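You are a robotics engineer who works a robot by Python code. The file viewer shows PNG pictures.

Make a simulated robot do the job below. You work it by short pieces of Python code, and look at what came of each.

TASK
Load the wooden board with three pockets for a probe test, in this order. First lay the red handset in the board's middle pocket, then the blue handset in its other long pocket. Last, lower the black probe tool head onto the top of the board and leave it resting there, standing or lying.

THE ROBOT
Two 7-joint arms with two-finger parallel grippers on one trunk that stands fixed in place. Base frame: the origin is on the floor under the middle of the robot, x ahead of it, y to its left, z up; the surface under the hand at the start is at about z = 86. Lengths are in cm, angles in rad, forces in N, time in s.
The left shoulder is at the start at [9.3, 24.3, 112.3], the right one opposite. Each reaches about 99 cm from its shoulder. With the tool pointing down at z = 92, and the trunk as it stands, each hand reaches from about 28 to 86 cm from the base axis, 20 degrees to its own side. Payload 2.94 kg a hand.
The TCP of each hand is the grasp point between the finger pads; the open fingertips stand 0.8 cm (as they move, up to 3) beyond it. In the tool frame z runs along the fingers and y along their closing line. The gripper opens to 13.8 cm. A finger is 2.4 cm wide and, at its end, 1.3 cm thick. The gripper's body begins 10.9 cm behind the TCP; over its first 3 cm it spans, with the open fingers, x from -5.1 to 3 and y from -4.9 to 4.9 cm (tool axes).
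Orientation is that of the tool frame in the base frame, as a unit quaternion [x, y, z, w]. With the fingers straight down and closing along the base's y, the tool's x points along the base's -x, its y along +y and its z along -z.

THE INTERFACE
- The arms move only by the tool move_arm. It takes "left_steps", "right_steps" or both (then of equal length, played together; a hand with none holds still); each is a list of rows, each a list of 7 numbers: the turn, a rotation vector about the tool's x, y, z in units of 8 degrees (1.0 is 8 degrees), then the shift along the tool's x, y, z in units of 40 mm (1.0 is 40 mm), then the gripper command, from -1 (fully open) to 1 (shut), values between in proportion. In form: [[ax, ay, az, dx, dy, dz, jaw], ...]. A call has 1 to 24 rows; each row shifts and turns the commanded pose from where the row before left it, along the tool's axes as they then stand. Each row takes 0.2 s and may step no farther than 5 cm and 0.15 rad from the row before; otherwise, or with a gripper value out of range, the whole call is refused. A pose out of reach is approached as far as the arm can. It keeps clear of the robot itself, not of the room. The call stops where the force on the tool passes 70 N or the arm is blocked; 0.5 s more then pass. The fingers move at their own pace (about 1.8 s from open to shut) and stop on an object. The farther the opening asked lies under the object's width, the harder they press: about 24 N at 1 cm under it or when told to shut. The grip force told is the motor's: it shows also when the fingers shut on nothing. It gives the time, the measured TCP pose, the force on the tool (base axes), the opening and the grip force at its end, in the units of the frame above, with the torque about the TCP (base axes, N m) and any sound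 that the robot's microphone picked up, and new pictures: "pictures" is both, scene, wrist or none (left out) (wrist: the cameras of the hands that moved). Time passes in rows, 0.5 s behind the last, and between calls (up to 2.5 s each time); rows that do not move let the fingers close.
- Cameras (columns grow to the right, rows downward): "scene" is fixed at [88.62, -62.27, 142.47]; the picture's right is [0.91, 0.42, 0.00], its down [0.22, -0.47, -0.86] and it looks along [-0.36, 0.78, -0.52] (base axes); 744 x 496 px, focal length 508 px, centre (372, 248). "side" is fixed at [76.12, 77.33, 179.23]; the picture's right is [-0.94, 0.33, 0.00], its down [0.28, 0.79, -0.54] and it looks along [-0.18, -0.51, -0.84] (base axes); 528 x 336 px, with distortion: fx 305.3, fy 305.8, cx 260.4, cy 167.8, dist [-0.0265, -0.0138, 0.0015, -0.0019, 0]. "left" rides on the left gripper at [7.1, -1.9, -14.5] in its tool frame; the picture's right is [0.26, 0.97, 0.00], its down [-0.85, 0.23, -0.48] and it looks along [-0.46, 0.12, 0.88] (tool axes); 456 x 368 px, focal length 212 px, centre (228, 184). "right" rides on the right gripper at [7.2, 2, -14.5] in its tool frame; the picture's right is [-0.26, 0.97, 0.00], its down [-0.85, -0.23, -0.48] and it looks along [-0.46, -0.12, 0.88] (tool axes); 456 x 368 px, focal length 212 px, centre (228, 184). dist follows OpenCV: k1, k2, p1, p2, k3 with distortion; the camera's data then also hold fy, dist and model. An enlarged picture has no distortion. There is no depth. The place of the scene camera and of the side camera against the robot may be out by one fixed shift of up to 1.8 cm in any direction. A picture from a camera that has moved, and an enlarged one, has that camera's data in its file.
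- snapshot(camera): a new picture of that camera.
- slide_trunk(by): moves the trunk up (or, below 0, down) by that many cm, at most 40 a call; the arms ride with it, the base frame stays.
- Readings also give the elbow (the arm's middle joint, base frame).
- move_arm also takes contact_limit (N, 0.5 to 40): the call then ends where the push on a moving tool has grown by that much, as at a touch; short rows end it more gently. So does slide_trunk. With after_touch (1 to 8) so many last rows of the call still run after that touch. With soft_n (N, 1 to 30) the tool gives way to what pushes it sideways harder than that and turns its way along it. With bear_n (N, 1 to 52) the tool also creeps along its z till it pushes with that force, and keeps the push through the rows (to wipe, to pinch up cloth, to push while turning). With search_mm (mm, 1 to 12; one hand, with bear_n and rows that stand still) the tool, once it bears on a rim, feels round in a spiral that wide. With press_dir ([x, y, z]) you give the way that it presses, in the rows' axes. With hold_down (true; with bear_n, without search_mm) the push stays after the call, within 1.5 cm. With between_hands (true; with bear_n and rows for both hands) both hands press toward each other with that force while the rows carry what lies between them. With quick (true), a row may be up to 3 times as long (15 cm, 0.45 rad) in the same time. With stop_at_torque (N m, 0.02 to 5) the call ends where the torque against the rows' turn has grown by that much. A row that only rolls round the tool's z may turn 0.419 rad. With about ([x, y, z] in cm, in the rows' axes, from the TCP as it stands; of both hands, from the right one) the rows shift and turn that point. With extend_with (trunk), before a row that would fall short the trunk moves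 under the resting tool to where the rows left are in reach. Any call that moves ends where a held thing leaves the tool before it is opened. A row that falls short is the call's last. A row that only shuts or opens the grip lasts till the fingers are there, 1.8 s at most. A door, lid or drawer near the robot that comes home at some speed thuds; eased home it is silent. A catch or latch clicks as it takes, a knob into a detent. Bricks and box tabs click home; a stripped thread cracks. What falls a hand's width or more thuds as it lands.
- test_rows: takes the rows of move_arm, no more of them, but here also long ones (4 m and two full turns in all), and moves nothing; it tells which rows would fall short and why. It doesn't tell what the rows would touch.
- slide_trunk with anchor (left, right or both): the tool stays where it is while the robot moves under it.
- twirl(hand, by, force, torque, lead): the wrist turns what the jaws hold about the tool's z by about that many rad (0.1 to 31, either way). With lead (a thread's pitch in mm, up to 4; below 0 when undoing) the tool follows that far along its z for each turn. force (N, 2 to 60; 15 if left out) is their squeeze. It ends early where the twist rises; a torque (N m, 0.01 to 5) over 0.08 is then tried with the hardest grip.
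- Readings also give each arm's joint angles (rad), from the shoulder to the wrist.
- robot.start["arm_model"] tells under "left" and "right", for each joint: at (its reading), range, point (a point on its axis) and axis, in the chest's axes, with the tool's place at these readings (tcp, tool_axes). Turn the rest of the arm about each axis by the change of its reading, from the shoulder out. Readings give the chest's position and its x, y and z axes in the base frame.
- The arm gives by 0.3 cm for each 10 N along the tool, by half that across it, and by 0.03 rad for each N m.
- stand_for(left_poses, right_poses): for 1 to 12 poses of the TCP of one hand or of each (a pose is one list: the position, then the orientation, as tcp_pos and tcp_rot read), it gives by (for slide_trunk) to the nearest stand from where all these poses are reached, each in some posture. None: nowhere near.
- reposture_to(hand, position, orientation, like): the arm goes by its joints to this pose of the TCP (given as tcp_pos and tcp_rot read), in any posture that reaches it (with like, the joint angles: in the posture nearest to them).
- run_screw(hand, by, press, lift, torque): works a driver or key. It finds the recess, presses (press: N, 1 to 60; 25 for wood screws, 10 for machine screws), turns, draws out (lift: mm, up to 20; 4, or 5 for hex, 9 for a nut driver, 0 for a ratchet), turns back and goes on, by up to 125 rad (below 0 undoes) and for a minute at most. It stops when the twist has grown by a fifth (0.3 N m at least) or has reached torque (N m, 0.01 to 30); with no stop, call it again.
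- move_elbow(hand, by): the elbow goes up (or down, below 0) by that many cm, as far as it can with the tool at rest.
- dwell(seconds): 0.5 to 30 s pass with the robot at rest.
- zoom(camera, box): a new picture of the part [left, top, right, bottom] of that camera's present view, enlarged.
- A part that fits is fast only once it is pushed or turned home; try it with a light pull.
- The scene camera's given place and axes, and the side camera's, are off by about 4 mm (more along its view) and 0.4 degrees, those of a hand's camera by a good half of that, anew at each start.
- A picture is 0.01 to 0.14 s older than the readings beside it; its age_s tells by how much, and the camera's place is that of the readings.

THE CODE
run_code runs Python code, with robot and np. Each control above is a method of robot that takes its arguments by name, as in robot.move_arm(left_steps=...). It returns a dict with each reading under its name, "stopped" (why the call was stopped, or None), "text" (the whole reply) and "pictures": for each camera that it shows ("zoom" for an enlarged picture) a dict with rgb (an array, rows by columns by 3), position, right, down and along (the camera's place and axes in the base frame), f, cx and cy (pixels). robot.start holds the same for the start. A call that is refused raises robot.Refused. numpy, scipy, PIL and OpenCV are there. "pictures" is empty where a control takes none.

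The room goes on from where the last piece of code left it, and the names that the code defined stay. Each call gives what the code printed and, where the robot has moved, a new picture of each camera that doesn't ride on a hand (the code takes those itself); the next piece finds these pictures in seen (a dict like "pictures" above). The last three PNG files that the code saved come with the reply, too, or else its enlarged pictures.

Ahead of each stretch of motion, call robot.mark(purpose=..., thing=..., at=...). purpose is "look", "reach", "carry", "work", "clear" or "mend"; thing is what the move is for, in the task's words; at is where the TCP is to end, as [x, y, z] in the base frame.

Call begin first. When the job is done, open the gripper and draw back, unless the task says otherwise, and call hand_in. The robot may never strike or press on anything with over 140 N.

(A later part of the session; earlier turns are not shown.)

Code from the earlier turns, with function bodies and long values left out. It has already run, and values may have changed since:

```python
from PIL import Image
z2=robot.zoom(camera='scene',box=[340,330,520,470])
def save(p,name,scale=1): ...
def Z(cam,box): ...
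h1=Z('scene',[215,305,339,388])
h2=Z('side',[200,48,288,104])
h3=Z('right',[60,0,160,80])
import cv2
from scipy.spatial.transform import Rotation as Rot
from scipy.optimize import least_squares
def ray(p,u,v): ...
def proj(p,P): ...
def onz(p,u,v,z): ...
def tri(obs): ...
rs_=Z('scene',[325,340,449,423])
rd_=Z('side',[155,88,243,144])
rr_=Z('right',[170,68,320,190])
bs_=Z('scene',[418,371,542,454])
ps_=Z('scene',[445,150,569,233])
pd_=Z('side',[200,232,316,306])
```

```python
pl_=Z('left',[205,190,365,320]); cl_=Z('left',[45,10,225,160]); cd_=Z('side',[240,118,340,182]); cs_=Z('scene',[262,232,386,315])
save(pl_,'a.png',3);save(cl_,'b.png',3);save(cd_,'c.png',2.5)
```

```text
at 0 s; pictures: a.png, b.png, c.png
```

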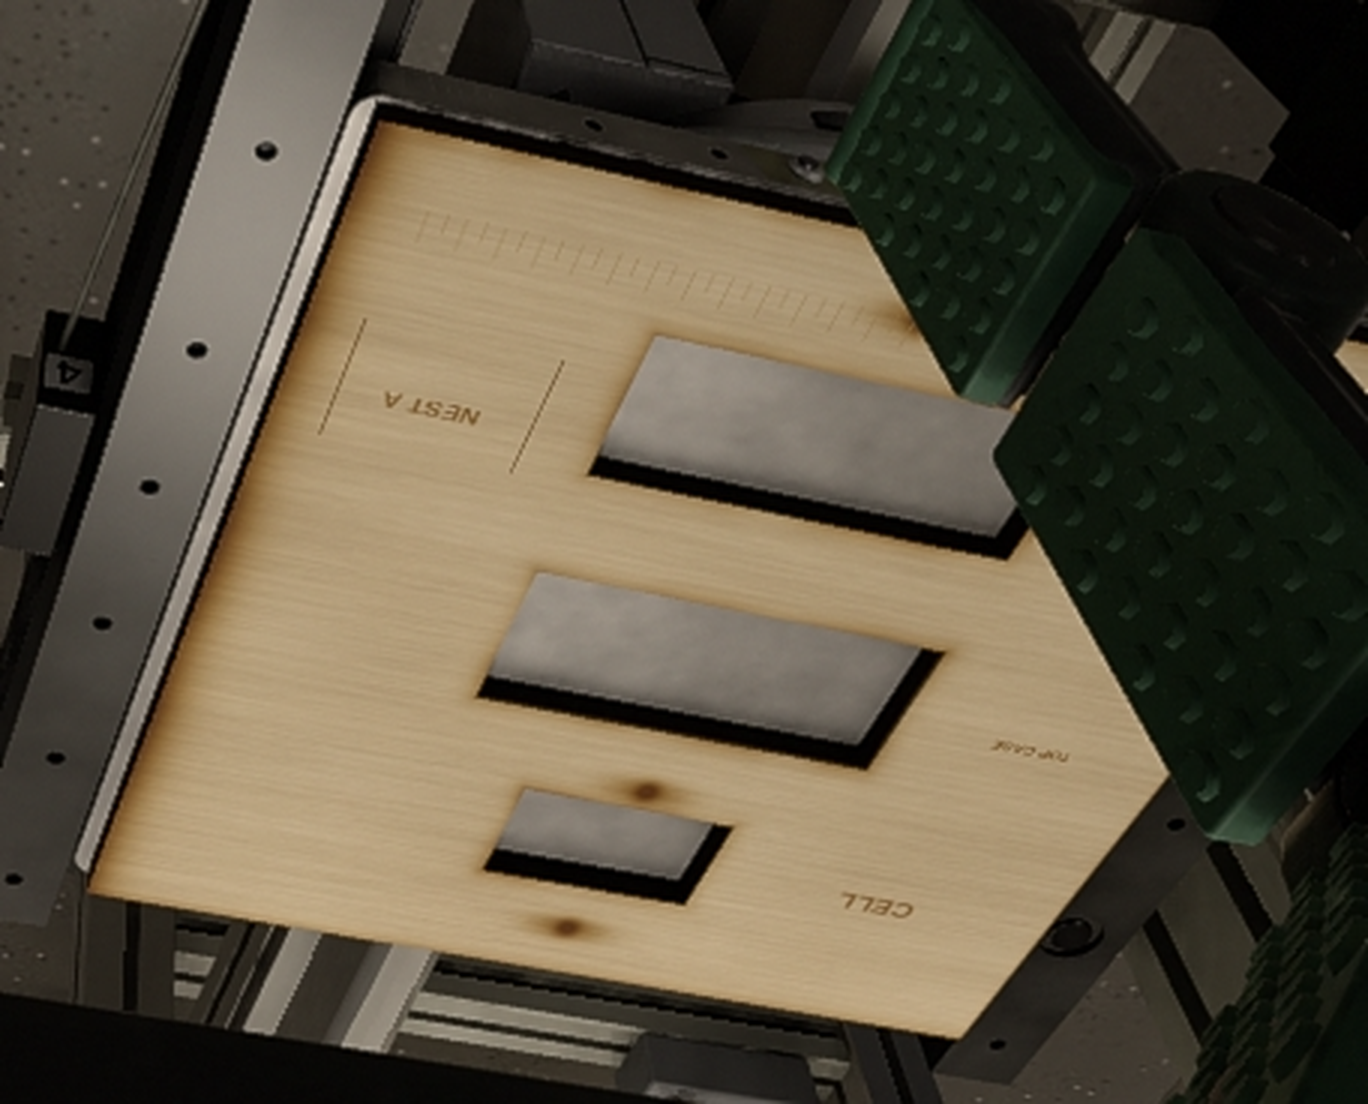

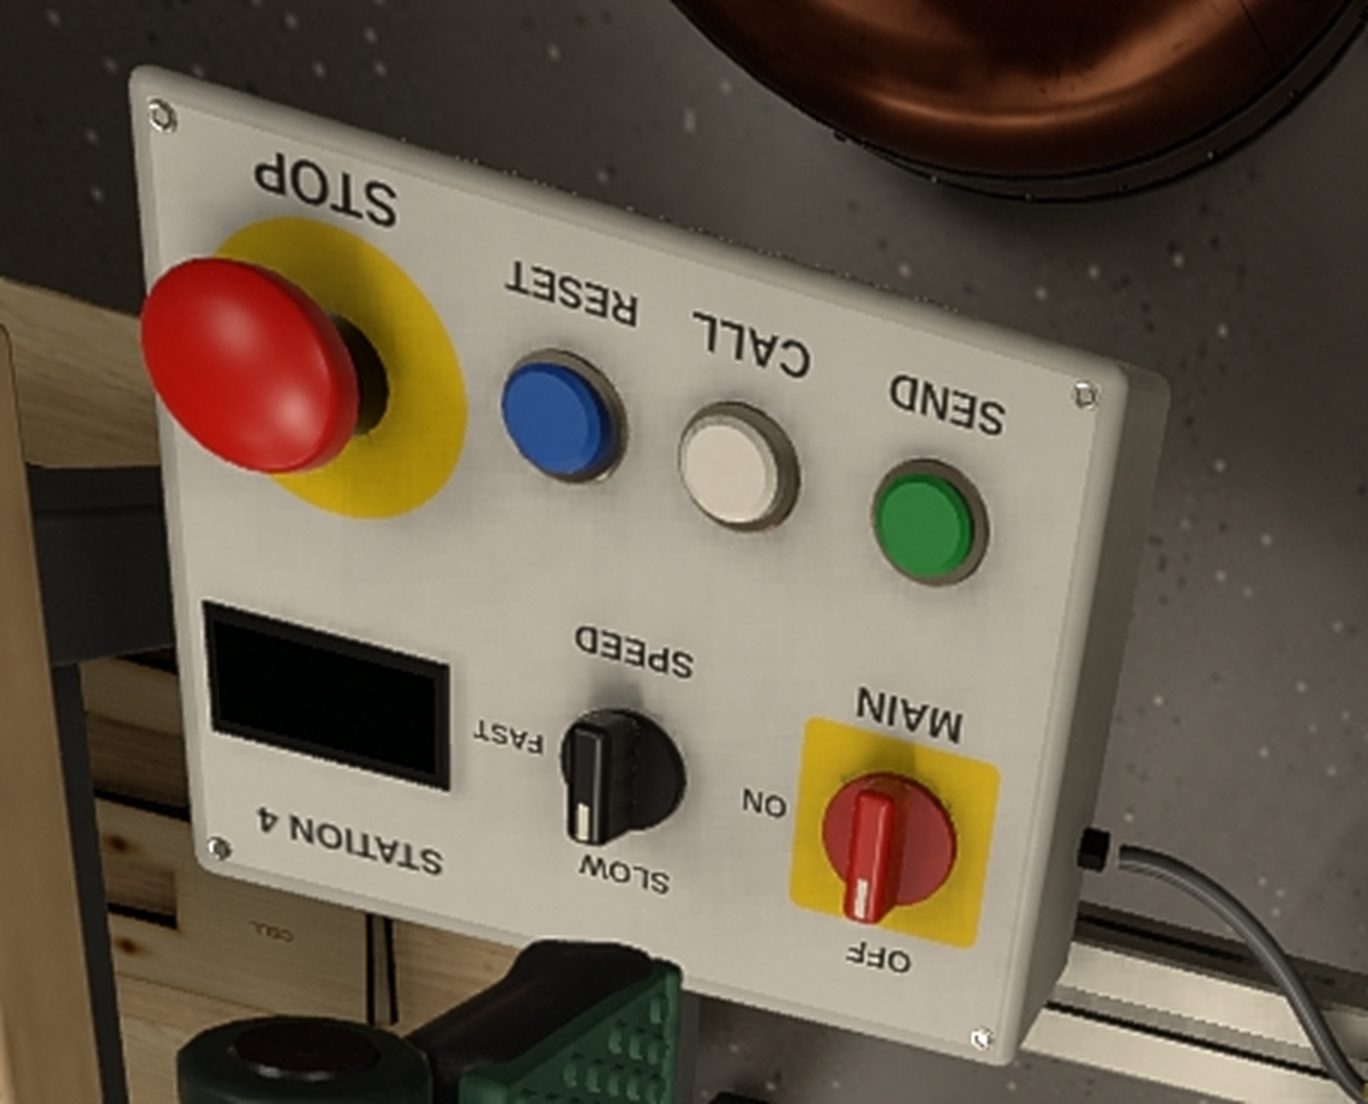

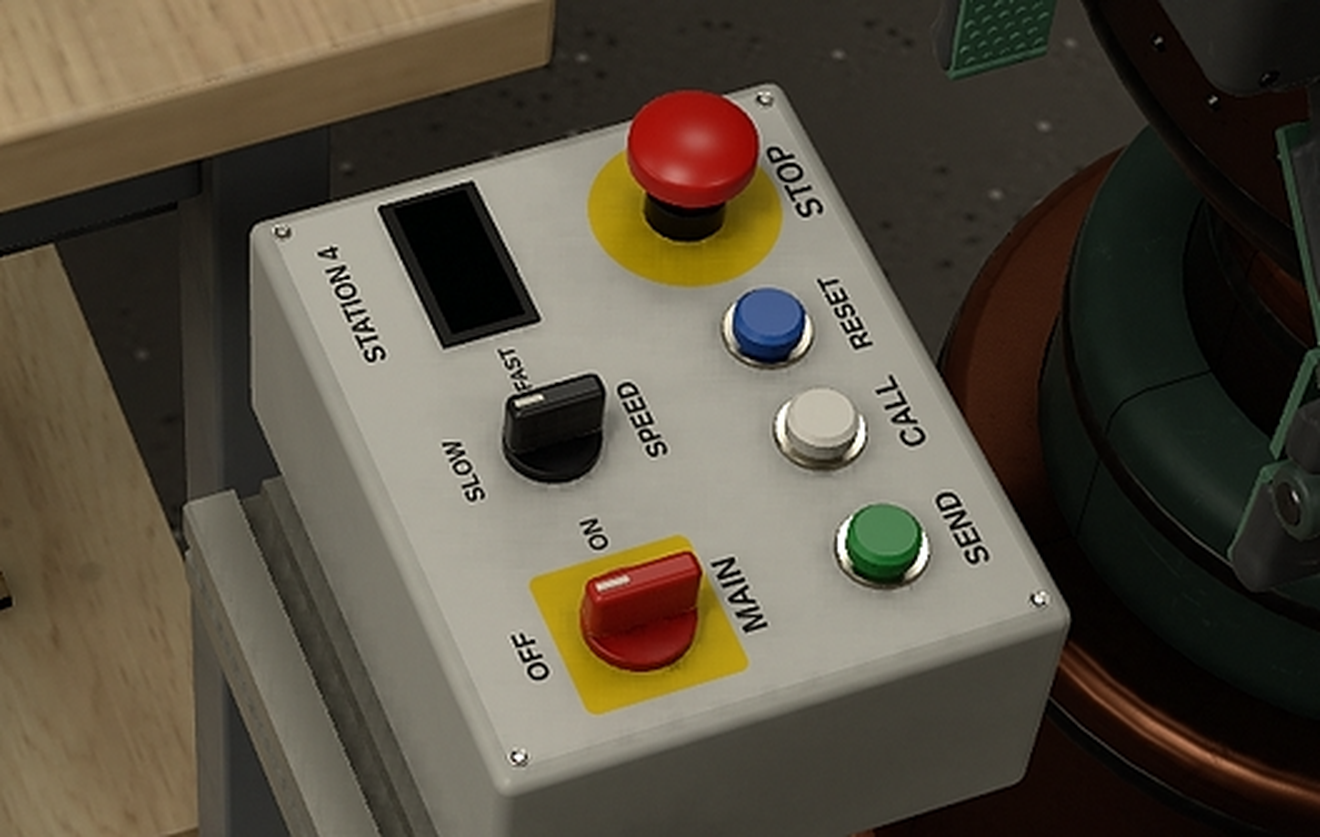

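```python
save(cs_,'a.png',2)
OBS={}
def add(name,cam,p,s,u,v): OBS.setdefault(name,[]).append((cam,p,u/s,v/s))
# naming: x- / x+ , y- / y+
# red screen corners
for n,a,b,c in [('rs--',(660,331),(886,384),(608,187)),('rs-+',(784,133),(923,485),(811,127)),('rs++',(1012,205),(808,514),(843,301)),('rs+-',(894,410),(774,410),(646,356)),
                ('r--',(338,730),(849,197),(233,253)),('r-+',(757,75),(961,506),(851,66)),('r++',(1096,183),(790,548),(896,325)),('r+-',(713,866),(683,239),(310,493))]:
    add(n,'scene',rs_,2,*a);add(n,'side',rd_,2.5,*b);add(n,'right',rr_,3,*c)
for n,a,b,c in [('bs--',(636,323),(383,511),(762,842)),('bs-+',(724,95),(411,617),(936,799)),('bs++',(986,178),(292,647),(959,923)),('bs+-',(907,412),(265,539),(789,965)),
                ('b--',(378,785),(360,318),(439,888)),('b-+',(681,29),(450,638),(971,753)),('b++',(1068,151),(271,684),(1002,941)),('b+-',(817,938),(190,360),(496,1066))]:
    add(n,'scene',bs_,2,*a);add(n,'side',rd_,2.5,*b);add(n,'right',rr_,3,*c)
for n,a,b,c in [('n--',(175,492),(933,118),(655,335)),('n-+',(337,278),(1112,567),None),('n++',(563,315),(930,635),(1008,560)),('n+-',(414,536),(760,177),(587,475)),
                ('m--',(597,570),(629,223),(537,571)),('m-+',(733,344),(790,688),(947,652)),('m++',(984,386),(588,764),(868,770)),('m+-',(866,618),(439,288),(475,697)),
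                ('c--',(1068,594),(345,435),(524,787)),('c-+',(1126,464),(421,698),(735,827)),('c++',(1327,498),(266,755),(687,905)),('c+-',(1277,631),(194,487),(482,870)),
                ('k1',(1057,516),(414,560),(647,792)),('k2',(1407,577),(152,654),(567,928)),('ln1',(214,542),(859,67),(564,360)),('ln2',(410,579),(720,114),(511,473))]:
    add(n,'scene',ps_,2,*a);add(n,'side',pd_,2.5,*b)
    if c: add(n,'left',pl_,3,*c)
for n,b,c in [('s1',(765,98),(162,116)),('s2',(1040,599),(1085,395)),('s3',(518,757),(982,1039)),('s4',(281,232),(219,849)),('d1',(474,181),(202,600)),('d2',(541,321),(450,663)),('d3',(443,349),(450,792)),('d4',(378,206),(213,730))]:
    add(n,'side',cd_,2.5,*b);add(n,'left',cl_,3,*c)
for n,o in OBS.items():
    X,e=tri([x[1:] for x in o]);print(n,X,np.round(e,2))
```

```text
rs-- [ 65.59 -10.82  86.53] [0.7  0.51 0.88]
rs-+ [65.6  -6.82 86.53] [0.72 0.45 0.84]
rs++ [68.83 -6.83 86.55] [0.71 0.47 0.82]
rs+- [ 68.8  -10.86  86.56] [0.71 0.52 0.85]
r-- [ 64.76 -18.27  86.49] [0.64 0.59 0.91]
r-+ [64.79 -5.84 86.42] [0.73 0.44 0.85]
r++ [69.61 -5.87 86.44] [0.74 0.46 0.8 ]
r+- [ 69.61 -18.27  86.47] [0.65 0.61 0.91]
bs-- [ 79.75 -10.84  86.55] [0.68 0.59 0.79]
bs-+ [79.77 -6.83 86.57] [0.69 0.55 0.76]
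bs++ [82.99 -6.84 86.58] [0.71 0.58 0.74]
bs+- [ 82.97 -10.88  86.6 ] [0.7  0.62 0.78]
b-- [ 78.92 -18.29  86.44] [0.64 0.64 0.84]
b-+ [78.96 -5.86 86.46] [0.71 0.55 0.77]
b++ [83.78 -5.9  86.47] [0.74 0.6  0.76]
b+- [ 83.75 -18.27  86.51] [0.67 0.71 0.85]
n-- [60.11 49.81 89.72] [0.36 0.75 0.76]
n-+ [59.98 62.66 89.85] [0.34 0.34]
n++ [65.1  62.28 89.82] [0.35 0.66 0.52]
n+- [65.09 49.79 89.79] [0.33 0.79 0.74]
m-- [68.82 49.74 89.81] [0.32 0.86 0.79]
m-+ [68.83 62.24 89.86] [0.31 0.72 0.56]
m++ [74.12 62.21 89.9 ] [0.35 0.79 0.59]
m+- [74.1  49.72 89.88] [0.34 0.91 0.79]
c-- [77.51 52.51 89.88] [0.34 0.94 0.8 ]
c-+ [77.53 59.34 89.93] [0.33 0.86 0.66]
c++ [81.49 59.34 89.95] [0.37 0.88 0.64]
c+- [81.5  52.5  89.93] [0.35 0.95 0.77]
k1 [76.71 56.13 89.92] [0.31 0.86 0.71]
k2 [83.5  56.07 89.97] [0.33 0.92 0.74]
ln1 [61.49 47.8  89.75] [0.36 0.78 0.77]
ln2 [65.53 47.76 89.8 ] [0.33 0.83 0.78]
s1 [33.91  2.81 82.95] [1.19 1.19]
s2 [33.64 22.83 81.25] [0.81 0.81]
s3 [50.51 23.35 82.81] [1. 1.]
s4 [50.35  3.31 83.65] [1.22 1.22]
d1 [44.01  3.33 83.58] [1.23 1.23]
d2 [44.    8.83 82.94] [1.15 1.15]
d3 [47.26  8.98 83.21] [1.19 1.19]
d4 [47.19  3.37 83.66] [1.2 1.2]
at 0 s; pictures: a.png
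```

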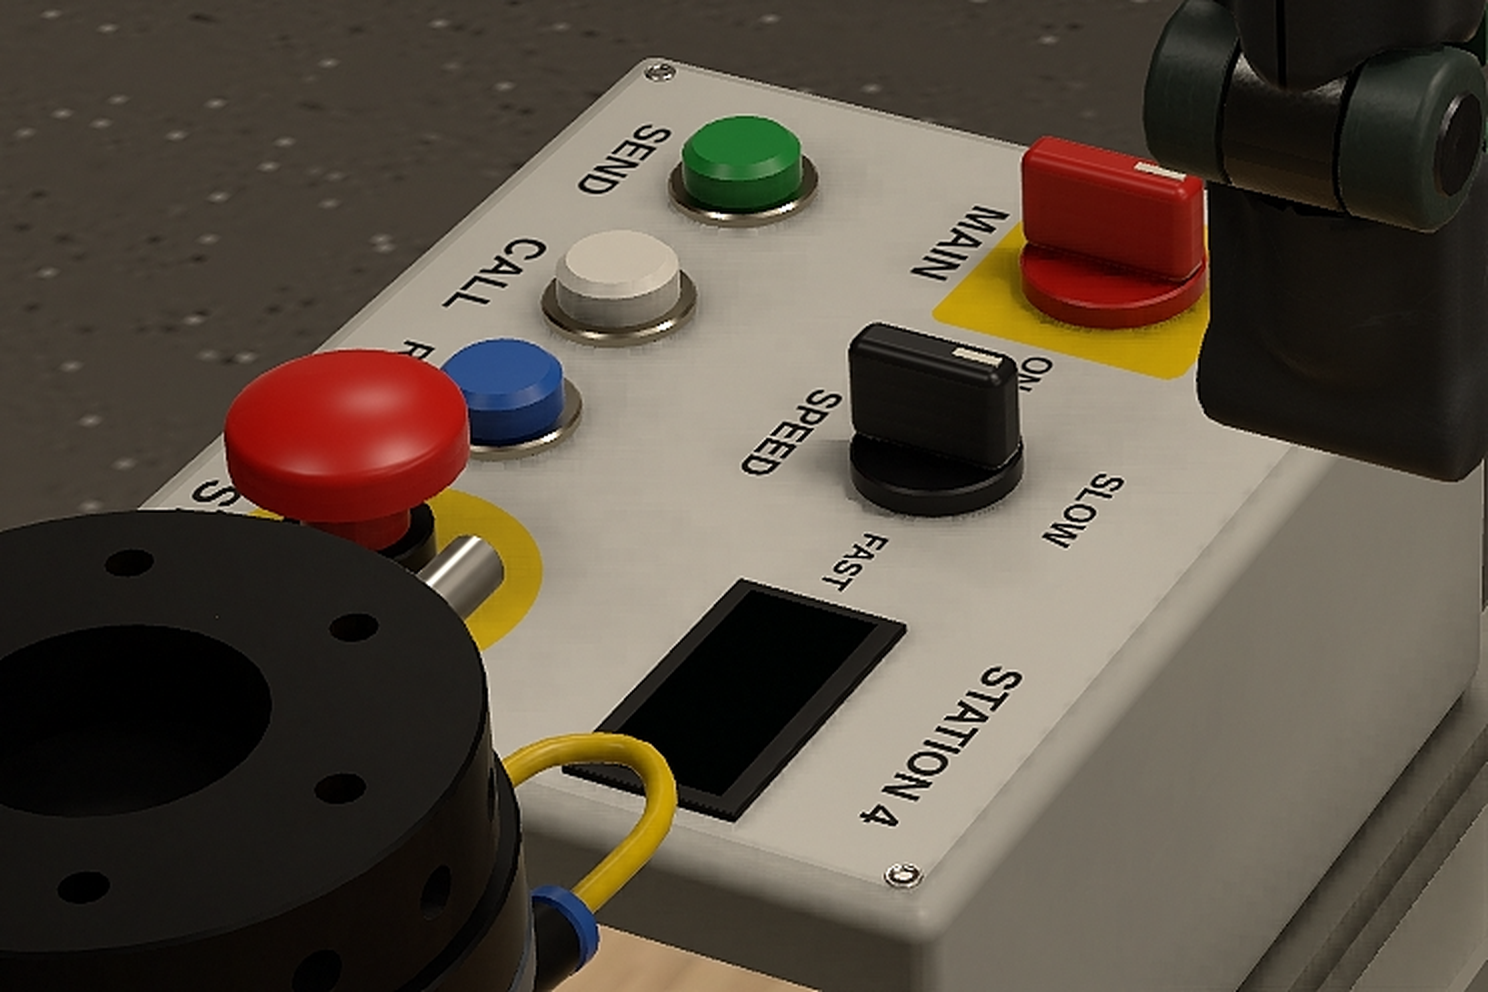

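```python
for n,a in [('s2',(659,72)),('s4',(903,876)),('d1',(561,768)),('d2',(741,578)),('d3',(907,624)),('d4',(736,817))]:
    add(n,'scene',cs_,2,*a)
# head top holes: scene cs_, side h2
for n,a,b in [('h1',(129,562),(722,417)),('h2',(354,627),(604,445)),('h3',(340,789),(516,391)),('h4',(84,887),(544,312))]:
    add(n,'scene',cs_,2,*a);add(n,'side',h2,2.5,*b)
CAMS=['scene','side','left','right']
CORR={c:np.zeros(6) for c in CAMS}
def cor(p,cam,c=None):
    c=CORR[cam] if c is None else c
    R=np.stack([p['right'],p['down'],p['along']],1)
    U,_,Vt=np.linalg.svd(R);R=U@Vt
    R2=R@Rot.from_rotvec(c[:3]).as_matrix()
    q=dict(p);q['position']=np.array(p['position'])+R@c[3:];q['right'],q['down'],q['along']=R2.T
    return q
def bundle(extra=None,verbose=True):
    names=[n for n in OBS if len(OBS[n])>=2]
    X0=np.array([tri([(cor(x[1],x[0]),x[2],x[3]) for x in OBS[n]])[0] for n in names])
    def res(x):
        C={c:x[6*i:6*i+6] for i,c in enumerate(CAMS)};X=x[24:].reshape(-1,3);r=[];cache={}
        for n,P in zip(names,X):
            for cam,p,u,v in OBS[n]:
                if id(p) not in cache: cache[id(p)]=cor(p,cam,C[cam])
                r+=list((proj(cache[id(p)],P)-[u,v])/0.7)
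        for c in CAMS:
            fixed=c in('scene','side')
            r+=list(C[c][:3]/np.radians(0.35 if fixed else 0.2))+list(C[c][3:]/(1.0 if fixed else 0.2))
        D=dict(zip(names,X))
        for grp in (['n--','n-+','n++','n+-','m--','m-+','m++','m+-','c--','c-+','c++','c+-'],['rs--','rs-+','rs++','rs+-','bs--','bs-+','bs++','bs+-'],['s1','s2','s3','s4']):
            zz=np.array([D[g][2] for g in grp]);r+=list((zz-zz.mean())/0.03)
        if extra: r+=list(extra(D,C))
        return np.array(r)
    s=least_squares(res,np.concatenate([CORR[c] for c in CAMS]+[X0.ravel()]),x_scale='jac')
    for i,c in enumerate(CAMS):
        CORR[c]=s.x[6*i:6*i+6]
        if verbose: print(c,np.degrees(CORR[c][:3]),CORR[c][3:])
    cov=np.linalg.inv(s.jac.T@s.jac);sd=np.sqrt(np.diag(cov))[24:].reshape(-1,3)
    print('rms',np.sqrt(np.mean(s.fun**2)),'max',np.abs(s.fun).max())
    return dict(zip(names,s.x[24:].reshape(-1,3))),dict(zip(names,sd))
PT,SD=bundle()
for n in PT: print(n,PT[n],SD[n])
for c in ('scene','side'): print(cor(robot.start['pictures'][c],c)['position']-robot.start['pictures'][c]['position'])
```

```text
scene [ 0.1 -0.3 -0.1] [-0.68  0.08  0.1 ]
side [ 0.2  -0.13 -0.11] [-0.2  -1.68  0.04]
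left [0.14 0.03 0.01] [ 0.08 -0.13  0.35]
right [-0.05  0.01  0.08] [-0.02  0.17 -0.29]
rms 0.3702239975593552 max 1.7607667411055177
rs-- [ 65.4  -11.7   88.01] [0.19 0.2  0.26]
rs-+ [65.38 -7.77 88.02] [0.18 0.19 0.26]
rs++ [68.56 -7.77 88.03] [0.19 0.19 0.26]
rs+- [ 68.56 -11.73  88.02] [0.19 0.2  0.26]
r-- [ 64.61 -19.03  87.88] [0.19 0.22 0.26]
r-+ [64.59 -6.82 87.93] [0.18 0.19 0.26]
r++ [69.34 -6.83 87.92] [0.19 0.19 0.26]
r+- [ 69.37 -19.01  87.89] [0.2  0.22 0.26]
bs-- [ 79.29 -11.68  88.01] [0.23 0.2  0.26]
bs-+ [79.28 -7.74 88.02] [0.23 0.19 0.26]
bs++ [82.46 -7.74 88.02] [0.24 0.2  0.26]
bs+- [ 82.46 -11.69  88.03] [0.24 0.21 0.26]
b-- [ 78.52 -19.02  87.84] [0.23 0.23 0.26]
b-+ [78.49 -6.79 87.93] [0.22 0.19 0.26]
b++ [83.24 -6.79 87.92] [0.24 0.2  0.26]
b+- [ 83.28 -18.97  87.91] [0.25 0.23 0.26]
n-- [59.3  48.49 90.51] [0.18 0.26 0.25]
n-+ [59.28 60.78 90.51] [0.2  0.31 0.25]
n++ [64.23 60.81 90.51] [0.21 0.31 0.25]
n+- [64.24 48.51 90.51] [0.19 0.26 0.25]
m-- [67.94 48.5  90.5 ] [0.2  0.26 0.25]
m-+ [67.91 60.81 90.51] [0.21 0.31 0.25]
m++ [73.17 60.83 90.51] [0.23 0.31 0.25]
m+- [73.2  48.53 90.51] [0.22 0.26 0.25]
c-- [76.57 51.31 90.5 ] [0.23 0.27 0.25]
c-+ [76.56 58.04 90.51] [0.23 0.3  0.25]
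c++ [80.52 58.07 90.51] [0.25 0.3  0.25]
c+- [80.54 51.32 90.51] [0.24 0.27 0.25]
k1 [75.75 54.86 90.52] [0.23 0.29 0.25]
k2 [82.51 54.87 90.52] [0.25 0.29 0.26]
ln1 [60.69 46.53 90.51] [0.19 0.25 0.25]
ln2 [64.69 46.53 90.51] [0.19 0.25 0.25]
s1 [34.06  2.81 84.61] [0.18 0.18 0.27]
s2 [34.   22.88 84.61] [0.18 0.18 0.27]
s3 [50.14 22.91 84.61] [0.16 0.18 0.27]
s4 [50.17  2.83 84.6 ] [0.16 0.17 0.27]
d1 [43.92  2.94 84.66] [0.16 0.17 0.27]
d2 [43.89  8.74 84.67] [0.16 0.17 0.27]
d3 [47.05  8.73 84.68] [0.16 0.17 0.27]
d4 [47.09  2.96 84.68] [0.16 0.17 0.27]
h1 [ 49.51 -14.19 100.95] [0.17 0.2  0.21]
h2 [ 52.7  -14.19 100.95] [0.17 0.2  0.21]
h3 [ 54.29 -16.94 100.93] [0.17 0.21 0.21]
h4 [ 52.71 -19.68 100.94] [0.17 0.22 0.21]
[-0.63 -0.25 -0.12]
[-0.29 -1.42  0.87]
at 0 s; pictures: none, as the robot has not moved
```

```python
def T(obs): return tri([(cor(p,c),u/s,v/s) for c,p,s,u,v in obs])
print('knot',T([('side',rd_,2.5,360,305),('right',rr_,3,365,881),('scene',z2['pictures']['zoom'],1,421,438)]))
# pocket depth
P=PT['m-+'];q=cor(ps_,'scene')
for d in (0.7,0.8,0.9,1.0): print(d,proj(q,P-[0,0,d])*2)
def down_quat(yaw,tilt=0):
    # yaw: about base z from the start orientation; tilt about the tool's y
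    R=Rot.from_euler('z',yaw,degrees=True)*Rot.from_quat([0,1,0,0])*Rot.from_euler('y',tilt,degrees=True)
    return R
def pose(p,R): return list(map(float,p))+list(map(float,R.as_quat()))
for yaw in (90,-90):
    R=down_quat(yaw);print(yaw,R.as_matrix().T)
    for nm,ps in [('red',[[67,-12.9,90]]),('blue',[[80.9,-12.9,90]]),('m',[[70.5,54.7,93.5]]),('n',[[61.8,54.7,93.5]]),('head',[[51.1,-16.9,101],[51.1,-16.9,110]]),
                  ('all',[[67,-12.9,90],[80.9,-12.9,90],[80.9,-12.9,98],[70.5,54.7,93.5],[61.8,54.7,93.5],[51.1,-16.9,101],[51.1,-16.9,110],[70,44,105]])]:
        r=robot.stand_for(left_poses=[pose(p,R) for p in ps]);print(' L',nm,r['text'])
    for nm,ps in [('m',[[70.5,54.7,93.5]]),('n',[[61.8,54.7,93.5]])]:
        r=robot.stand_for(right_poses=[pose(p,R) for p in ps]);print(' R',nm,r['text'])
def crop(p,box,s,gamma=1.0):
    a=p['rgb'][box[1]:box[3],box[0]:box[2]].astype(float)/255
    return Image.fromarray((a**gamma*255).astype(np.uint8)).resize(((box[2]-box[0])*s,(box[3]-box[1])*s),Image.BICUBIC)
crop(rs_,[155,330,405,480],6,0.55).save('a.png')
crop(rs_,[440,60,580,230],6,0.55).save('b.png')
crop(rd_,[295,180,400,245],12,0.55).save('c.png')
```

```text
knot (array([ 78.45, -20.81,  86.59]), [0.03172758997941257, 0.029419201094237343, 0.007093153302523791])
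0.7 [728.56 374.26]
0.8 [727.93 378.57]
0.9 [727.31 382.88]
1.0 [726.68 387.18]
90 [[-0. -1. -0.]
 [-1.  0.  0.]
 [ 0.  0. -1.]]
 L red by: 0.0
 L blue by: None
 L m by: -10.0
 L n by: -10.0
 L head by: 10.0
 L all by: None
 R m by: None
 R n by: None
-90 [[-0.  1.  0.]
 [ 1.  0.  0.]
 [ 0.  0. -1.]]
 L red by: 0.0
 L blue by: None
 L m by: -10.0
 L n by: -10.0
 L head by: 10.0
 L all by: None
 R m by: None
 R n by: None
at 0 s; pictures: scene, side, a.png, b.png, c.png
```

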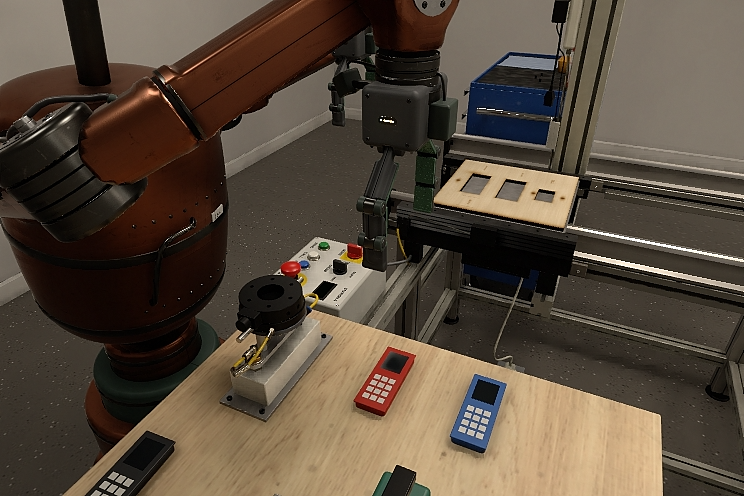

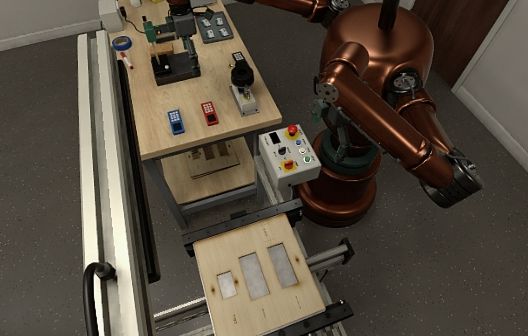

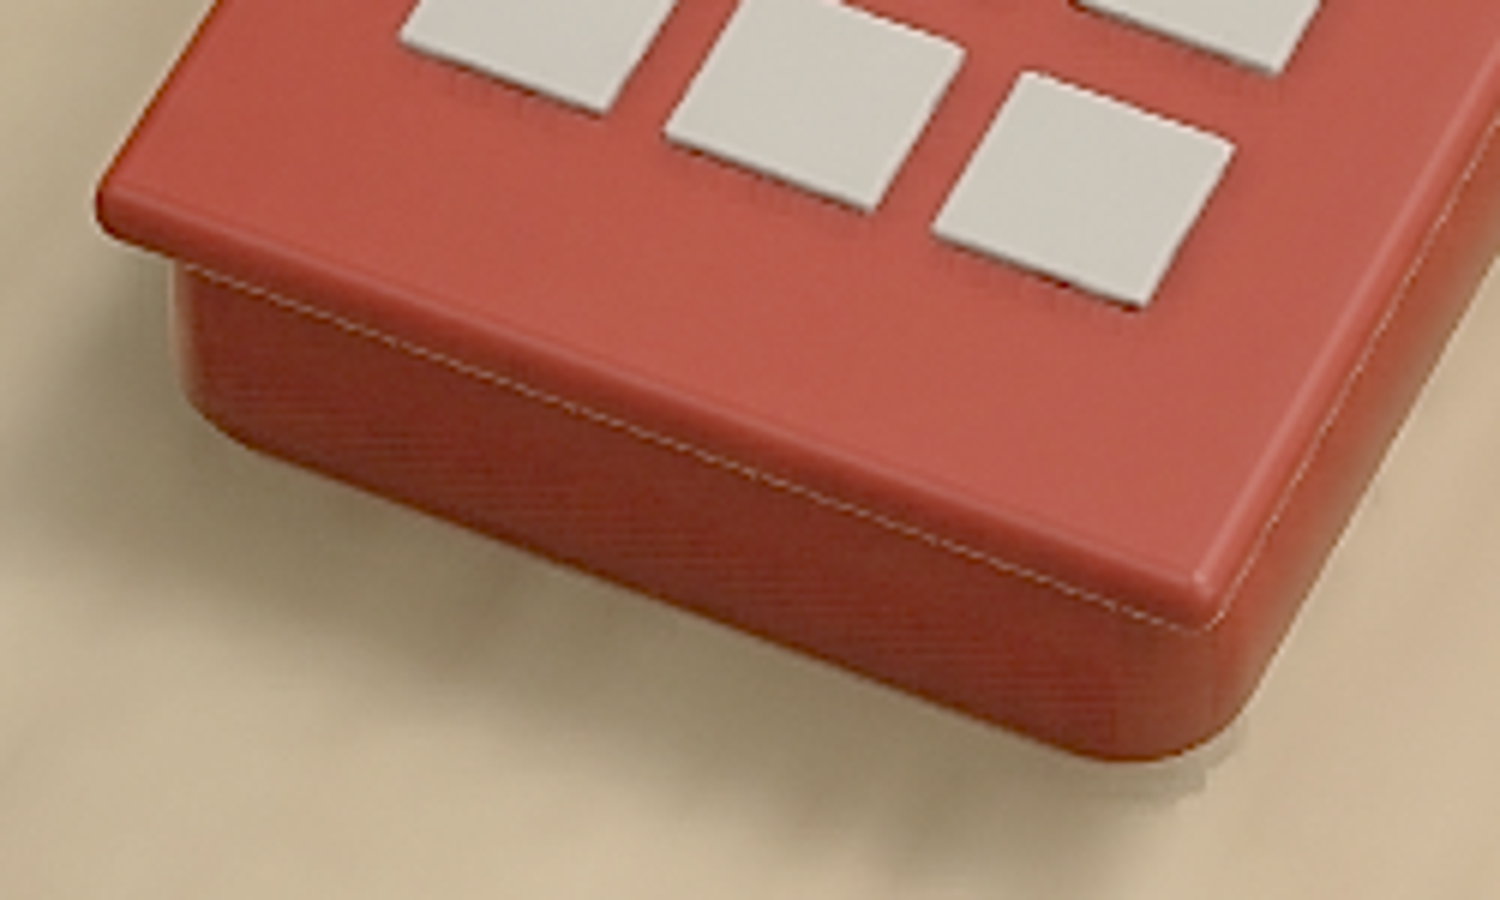

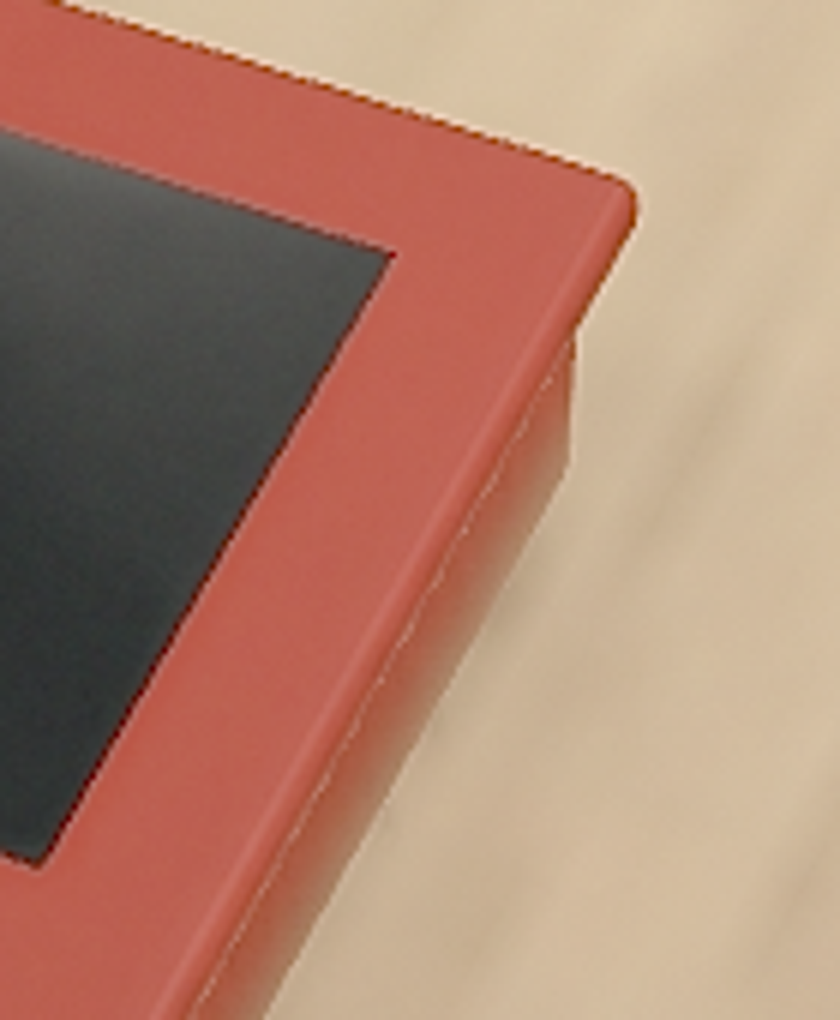

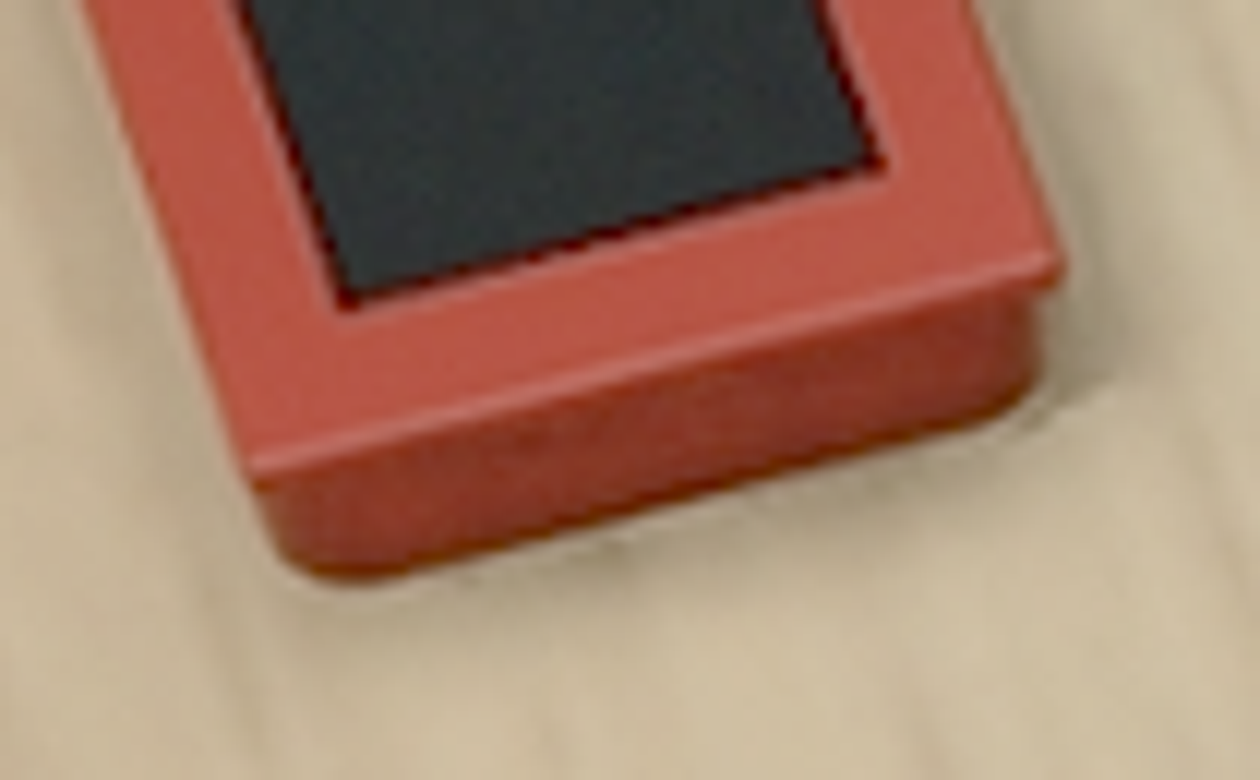

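```python
def mk(yaw,tilt): return down_quat(yaw,tilt)
for yaw,tl in [(90,[15,20,25,30,35,40,45]),(-90,[-15,-20,-25,-30,-35,-40]),(0,[-10,-15,-20,-25,-30]),(180,[10,15,20,25])]:
    for t in tl:
        R=mk(yaw,t);zt=R.as_matrix()[:,2]
        ext=2.3 if abs(yaw)==90 else 1.0
        out=[]
        for P in ([80.9,-12.9,87.7],[80.9,-12.9,92],[61.8,54.7,91.2]):
            out.append(robot.stand_for(left_poses=[pose(np.array(P)-ext*zt,R)])['by'])
        print(yaw,t,zt,out)
q=cor(rs_,'scene');qd=cor(rd_,'side');qr=cor(rr_,'right')
for z in (86.4,86.5,86.6):
    print(z,'y- bottom',onz(q,155+400/6,330+502/6,z),onz(q,155+1000/6,330+727/6,z),'x+ bottom',onz(q,155+1400/6,330+432/6,z),onz(q,440+450/6,60+690/6,z),'y+ bottom',onz(qd,295+500/12,180+552/12,z),onz(qd,295+900/12,180+447/12,z))
```

```text
90 15 [-0.   -0.26 -0.97] [None, None, -10.0]
90 20 [-0.   -0.34 -0.94] [None, None, -10.0]
90 25 [-0.   -0.42 -0.91] [None, None, -10.0]
90 30 [-0.   -0.5  -0.87] [None, None, -10.0]
90 35 [-0.   -0.57 -0.82] [None, None, -10.0]
90 40 [-0.   -0.64 -0.77] [-20.0, None, -10.0]
90 45 [-0.   -0.71 -0.71] [-20.0, -20.0, -20.0]
-90 -15 [ 0.   -0.26 -0.97] [None, None, -10.0]
-90 -20 [ 0.   -0.34 -0.94] [None, None, -10.0]
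-90 -25 [ 0.   -0.42 -0.91] [None, None, -10.0]
-90 -30 [ 0.   -0.5  -0.87] [None, None, -10.0]
-90 -35 [ 0.   -0.57 -0.82] [None, None, -10.0]
-90 -40 [ 0.   -0.64 -0.77] [-20.0, None, -10.0]
0 -10 [ 0.17  0.   -0.98] [None, None, 0.0]
0 -15 [ 0.26  0.   -0.97] [None, None, 0.0]
0 -20 [ 0.34  0.   -0.94] [None, None, 0.0]
0 -25 [ 0.42  0.   -0.91] [None, None, 0.0]
0 -30 [ 0.5   0.   -0.87] [0.0, 0.0, 0.0]
180 10 [ 0.17 -0.   -0.98] [None, None, 0.0]
180 15 [ 0.26 -0.   -0.97] [None, None, 0.0]
180 20 [ 0.34 -0.   -0.94] [None, None, 0.0]
180 25 [ 0.42 -0.   -0.91] [None, None, 0.0]
86.4 y- bottom [ 65.77 -18.64  86.4 ] [ 68.34 -18.65  86.4 ] x+ bottom [ 69.16 -16.67  86.4 ] [69.16 -8.5  86.4 ] y+ bottom [68.   -7.18 86.4 ] [65.67 -7.19 86.4 ]
86.5 y- bottom [ 65.81 -18.72  86.5 ] [ 68.38 -18.72  86.5 ] x+ bottom [ 69.19 -16.75  86.5 ] [69.19 -8.6  86.5 ] y+ bottom [68.01 -7.09 86.5 ] [65.68 -7.11 86.5 ]
86.6 y- bottom [ 65.85 -18.79  86.6 ] [ 68.41 -18.8   86.6 ] x+ bottom [ 69.23 -16.83  86.6 ] [69.22 -8.7  86.6 ] y+ bottom [68.02 -7.01 86.6 ] [65.69 -7.02 86.6 ]
at 0 s; pictures: scene, side
```

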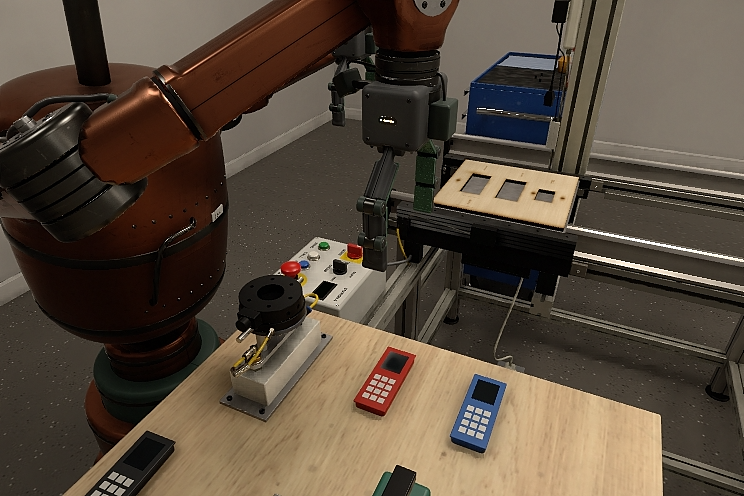

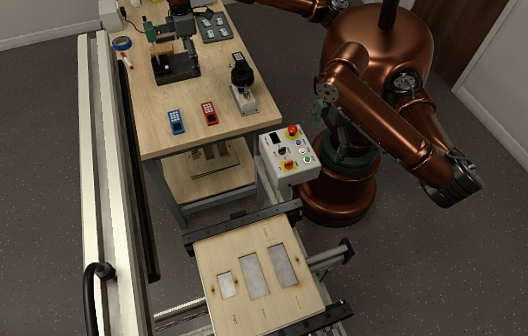

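```python
g1=Z('scene',[430,0,744,210]);g2=Z('side',[0,0,330,336]);g3=Z('scene',[300,60,480,280])
save(g1,'a.png',2);save(g2,'b.png',2.5);save(g3,'c.png',2)
```

```text
at 0 s; pictures: a.png, b.png, c.png
```

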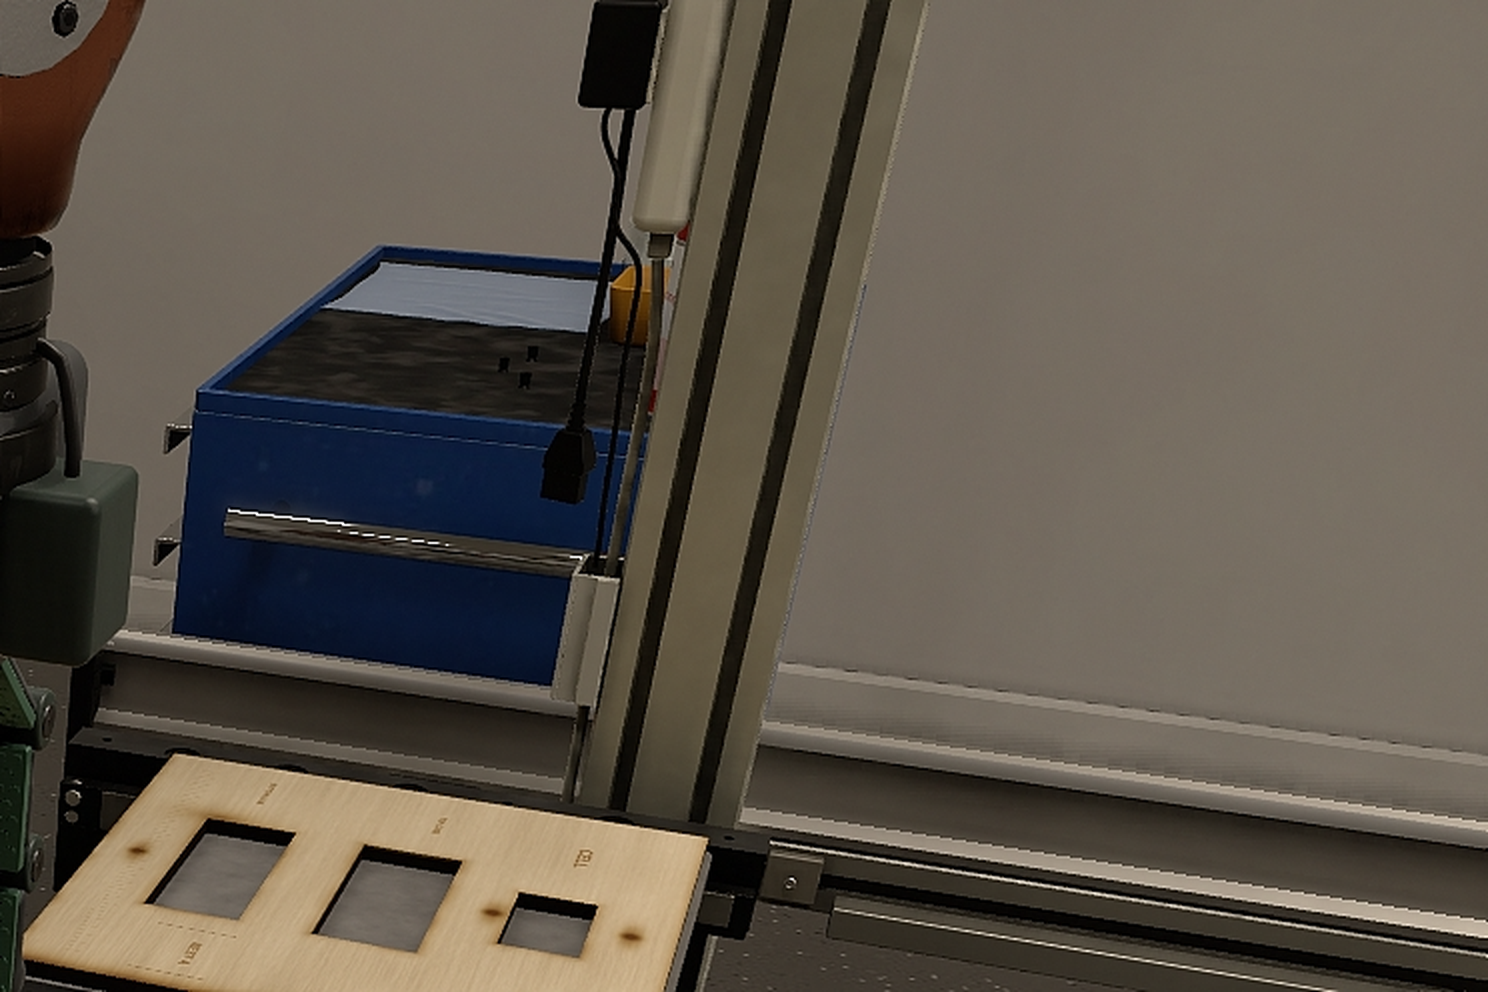

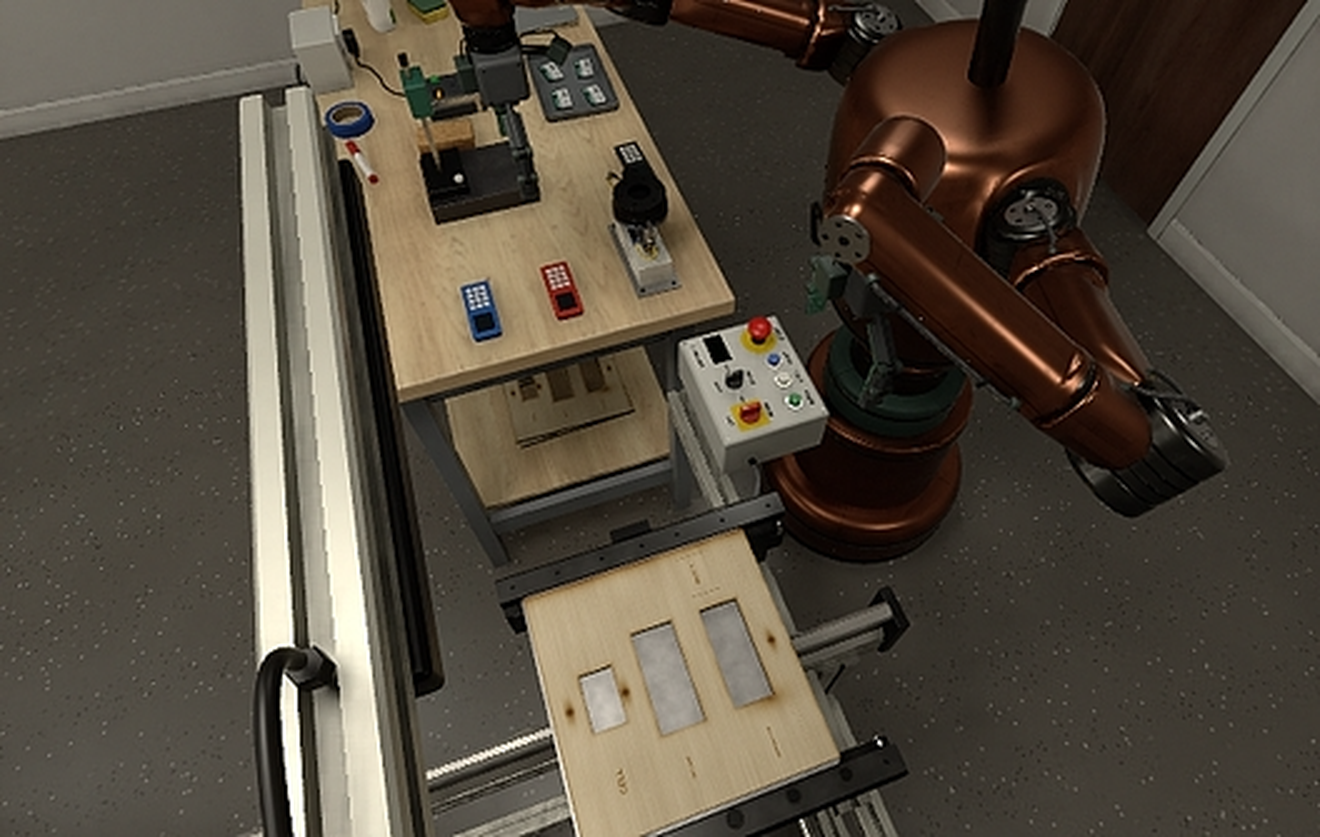

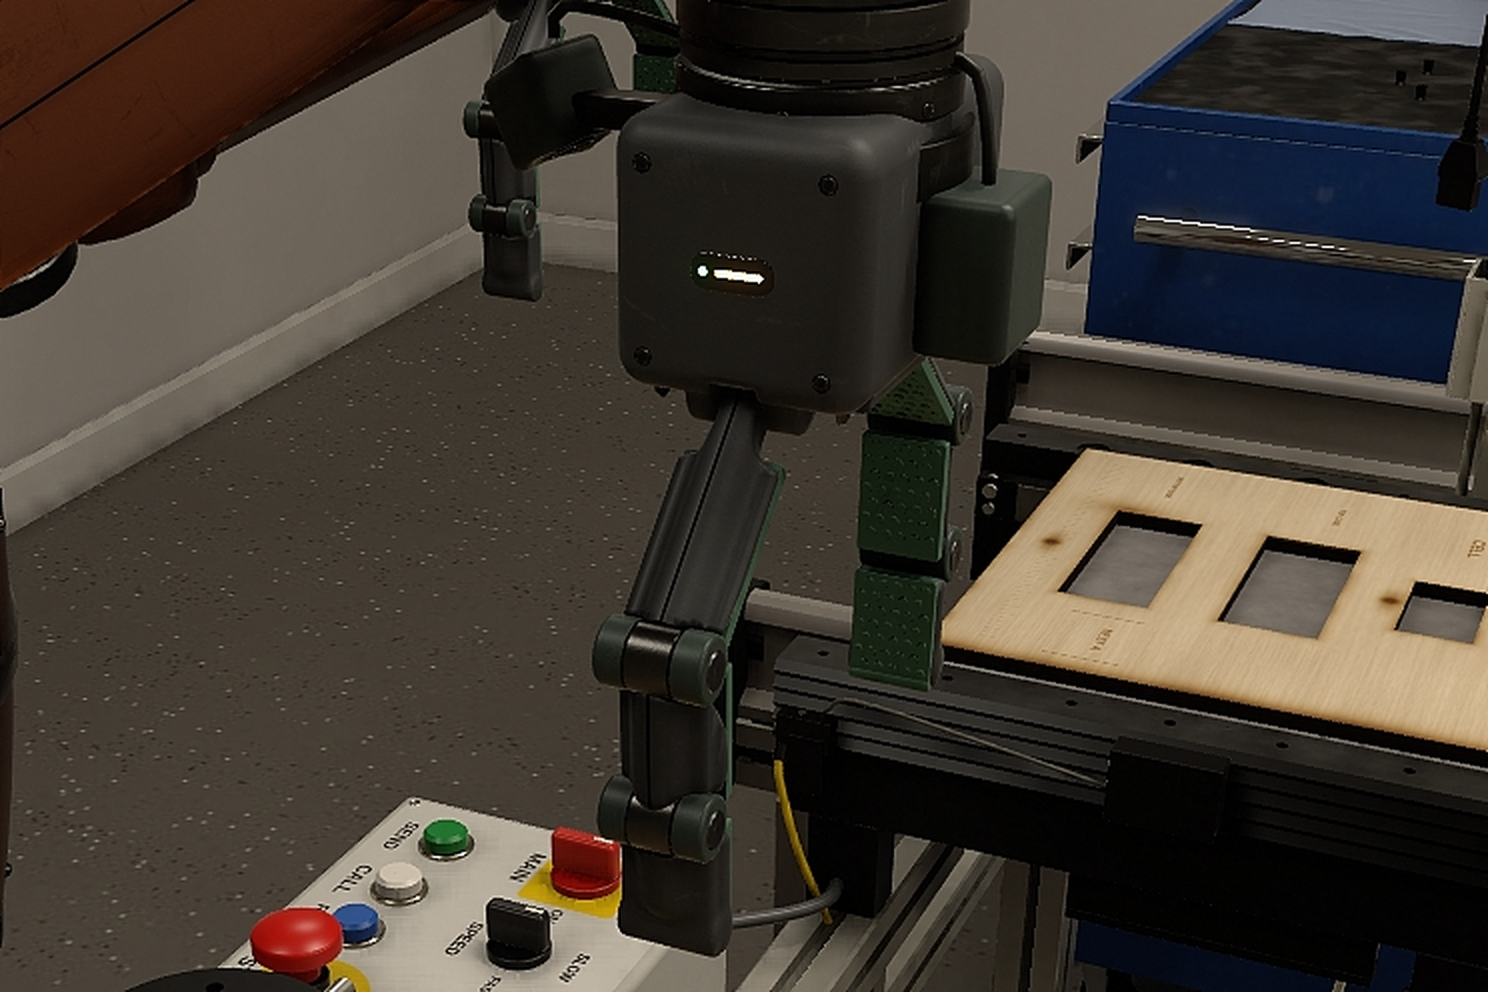

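```python
h4=Z('side',[200,70,288,126]);h5=Z('scene',[215,265,339,348])
crop(h4,[170,40,380,300],5,0.7).save('a.png')
crop(h5,[0,0,744,496],2,0.55).save('b.png')
crop(h1,[130,220,380,440],6,0.7).save('c.png')
```

```text
at 0 s; pictures: a.png, b.png, c.png
```

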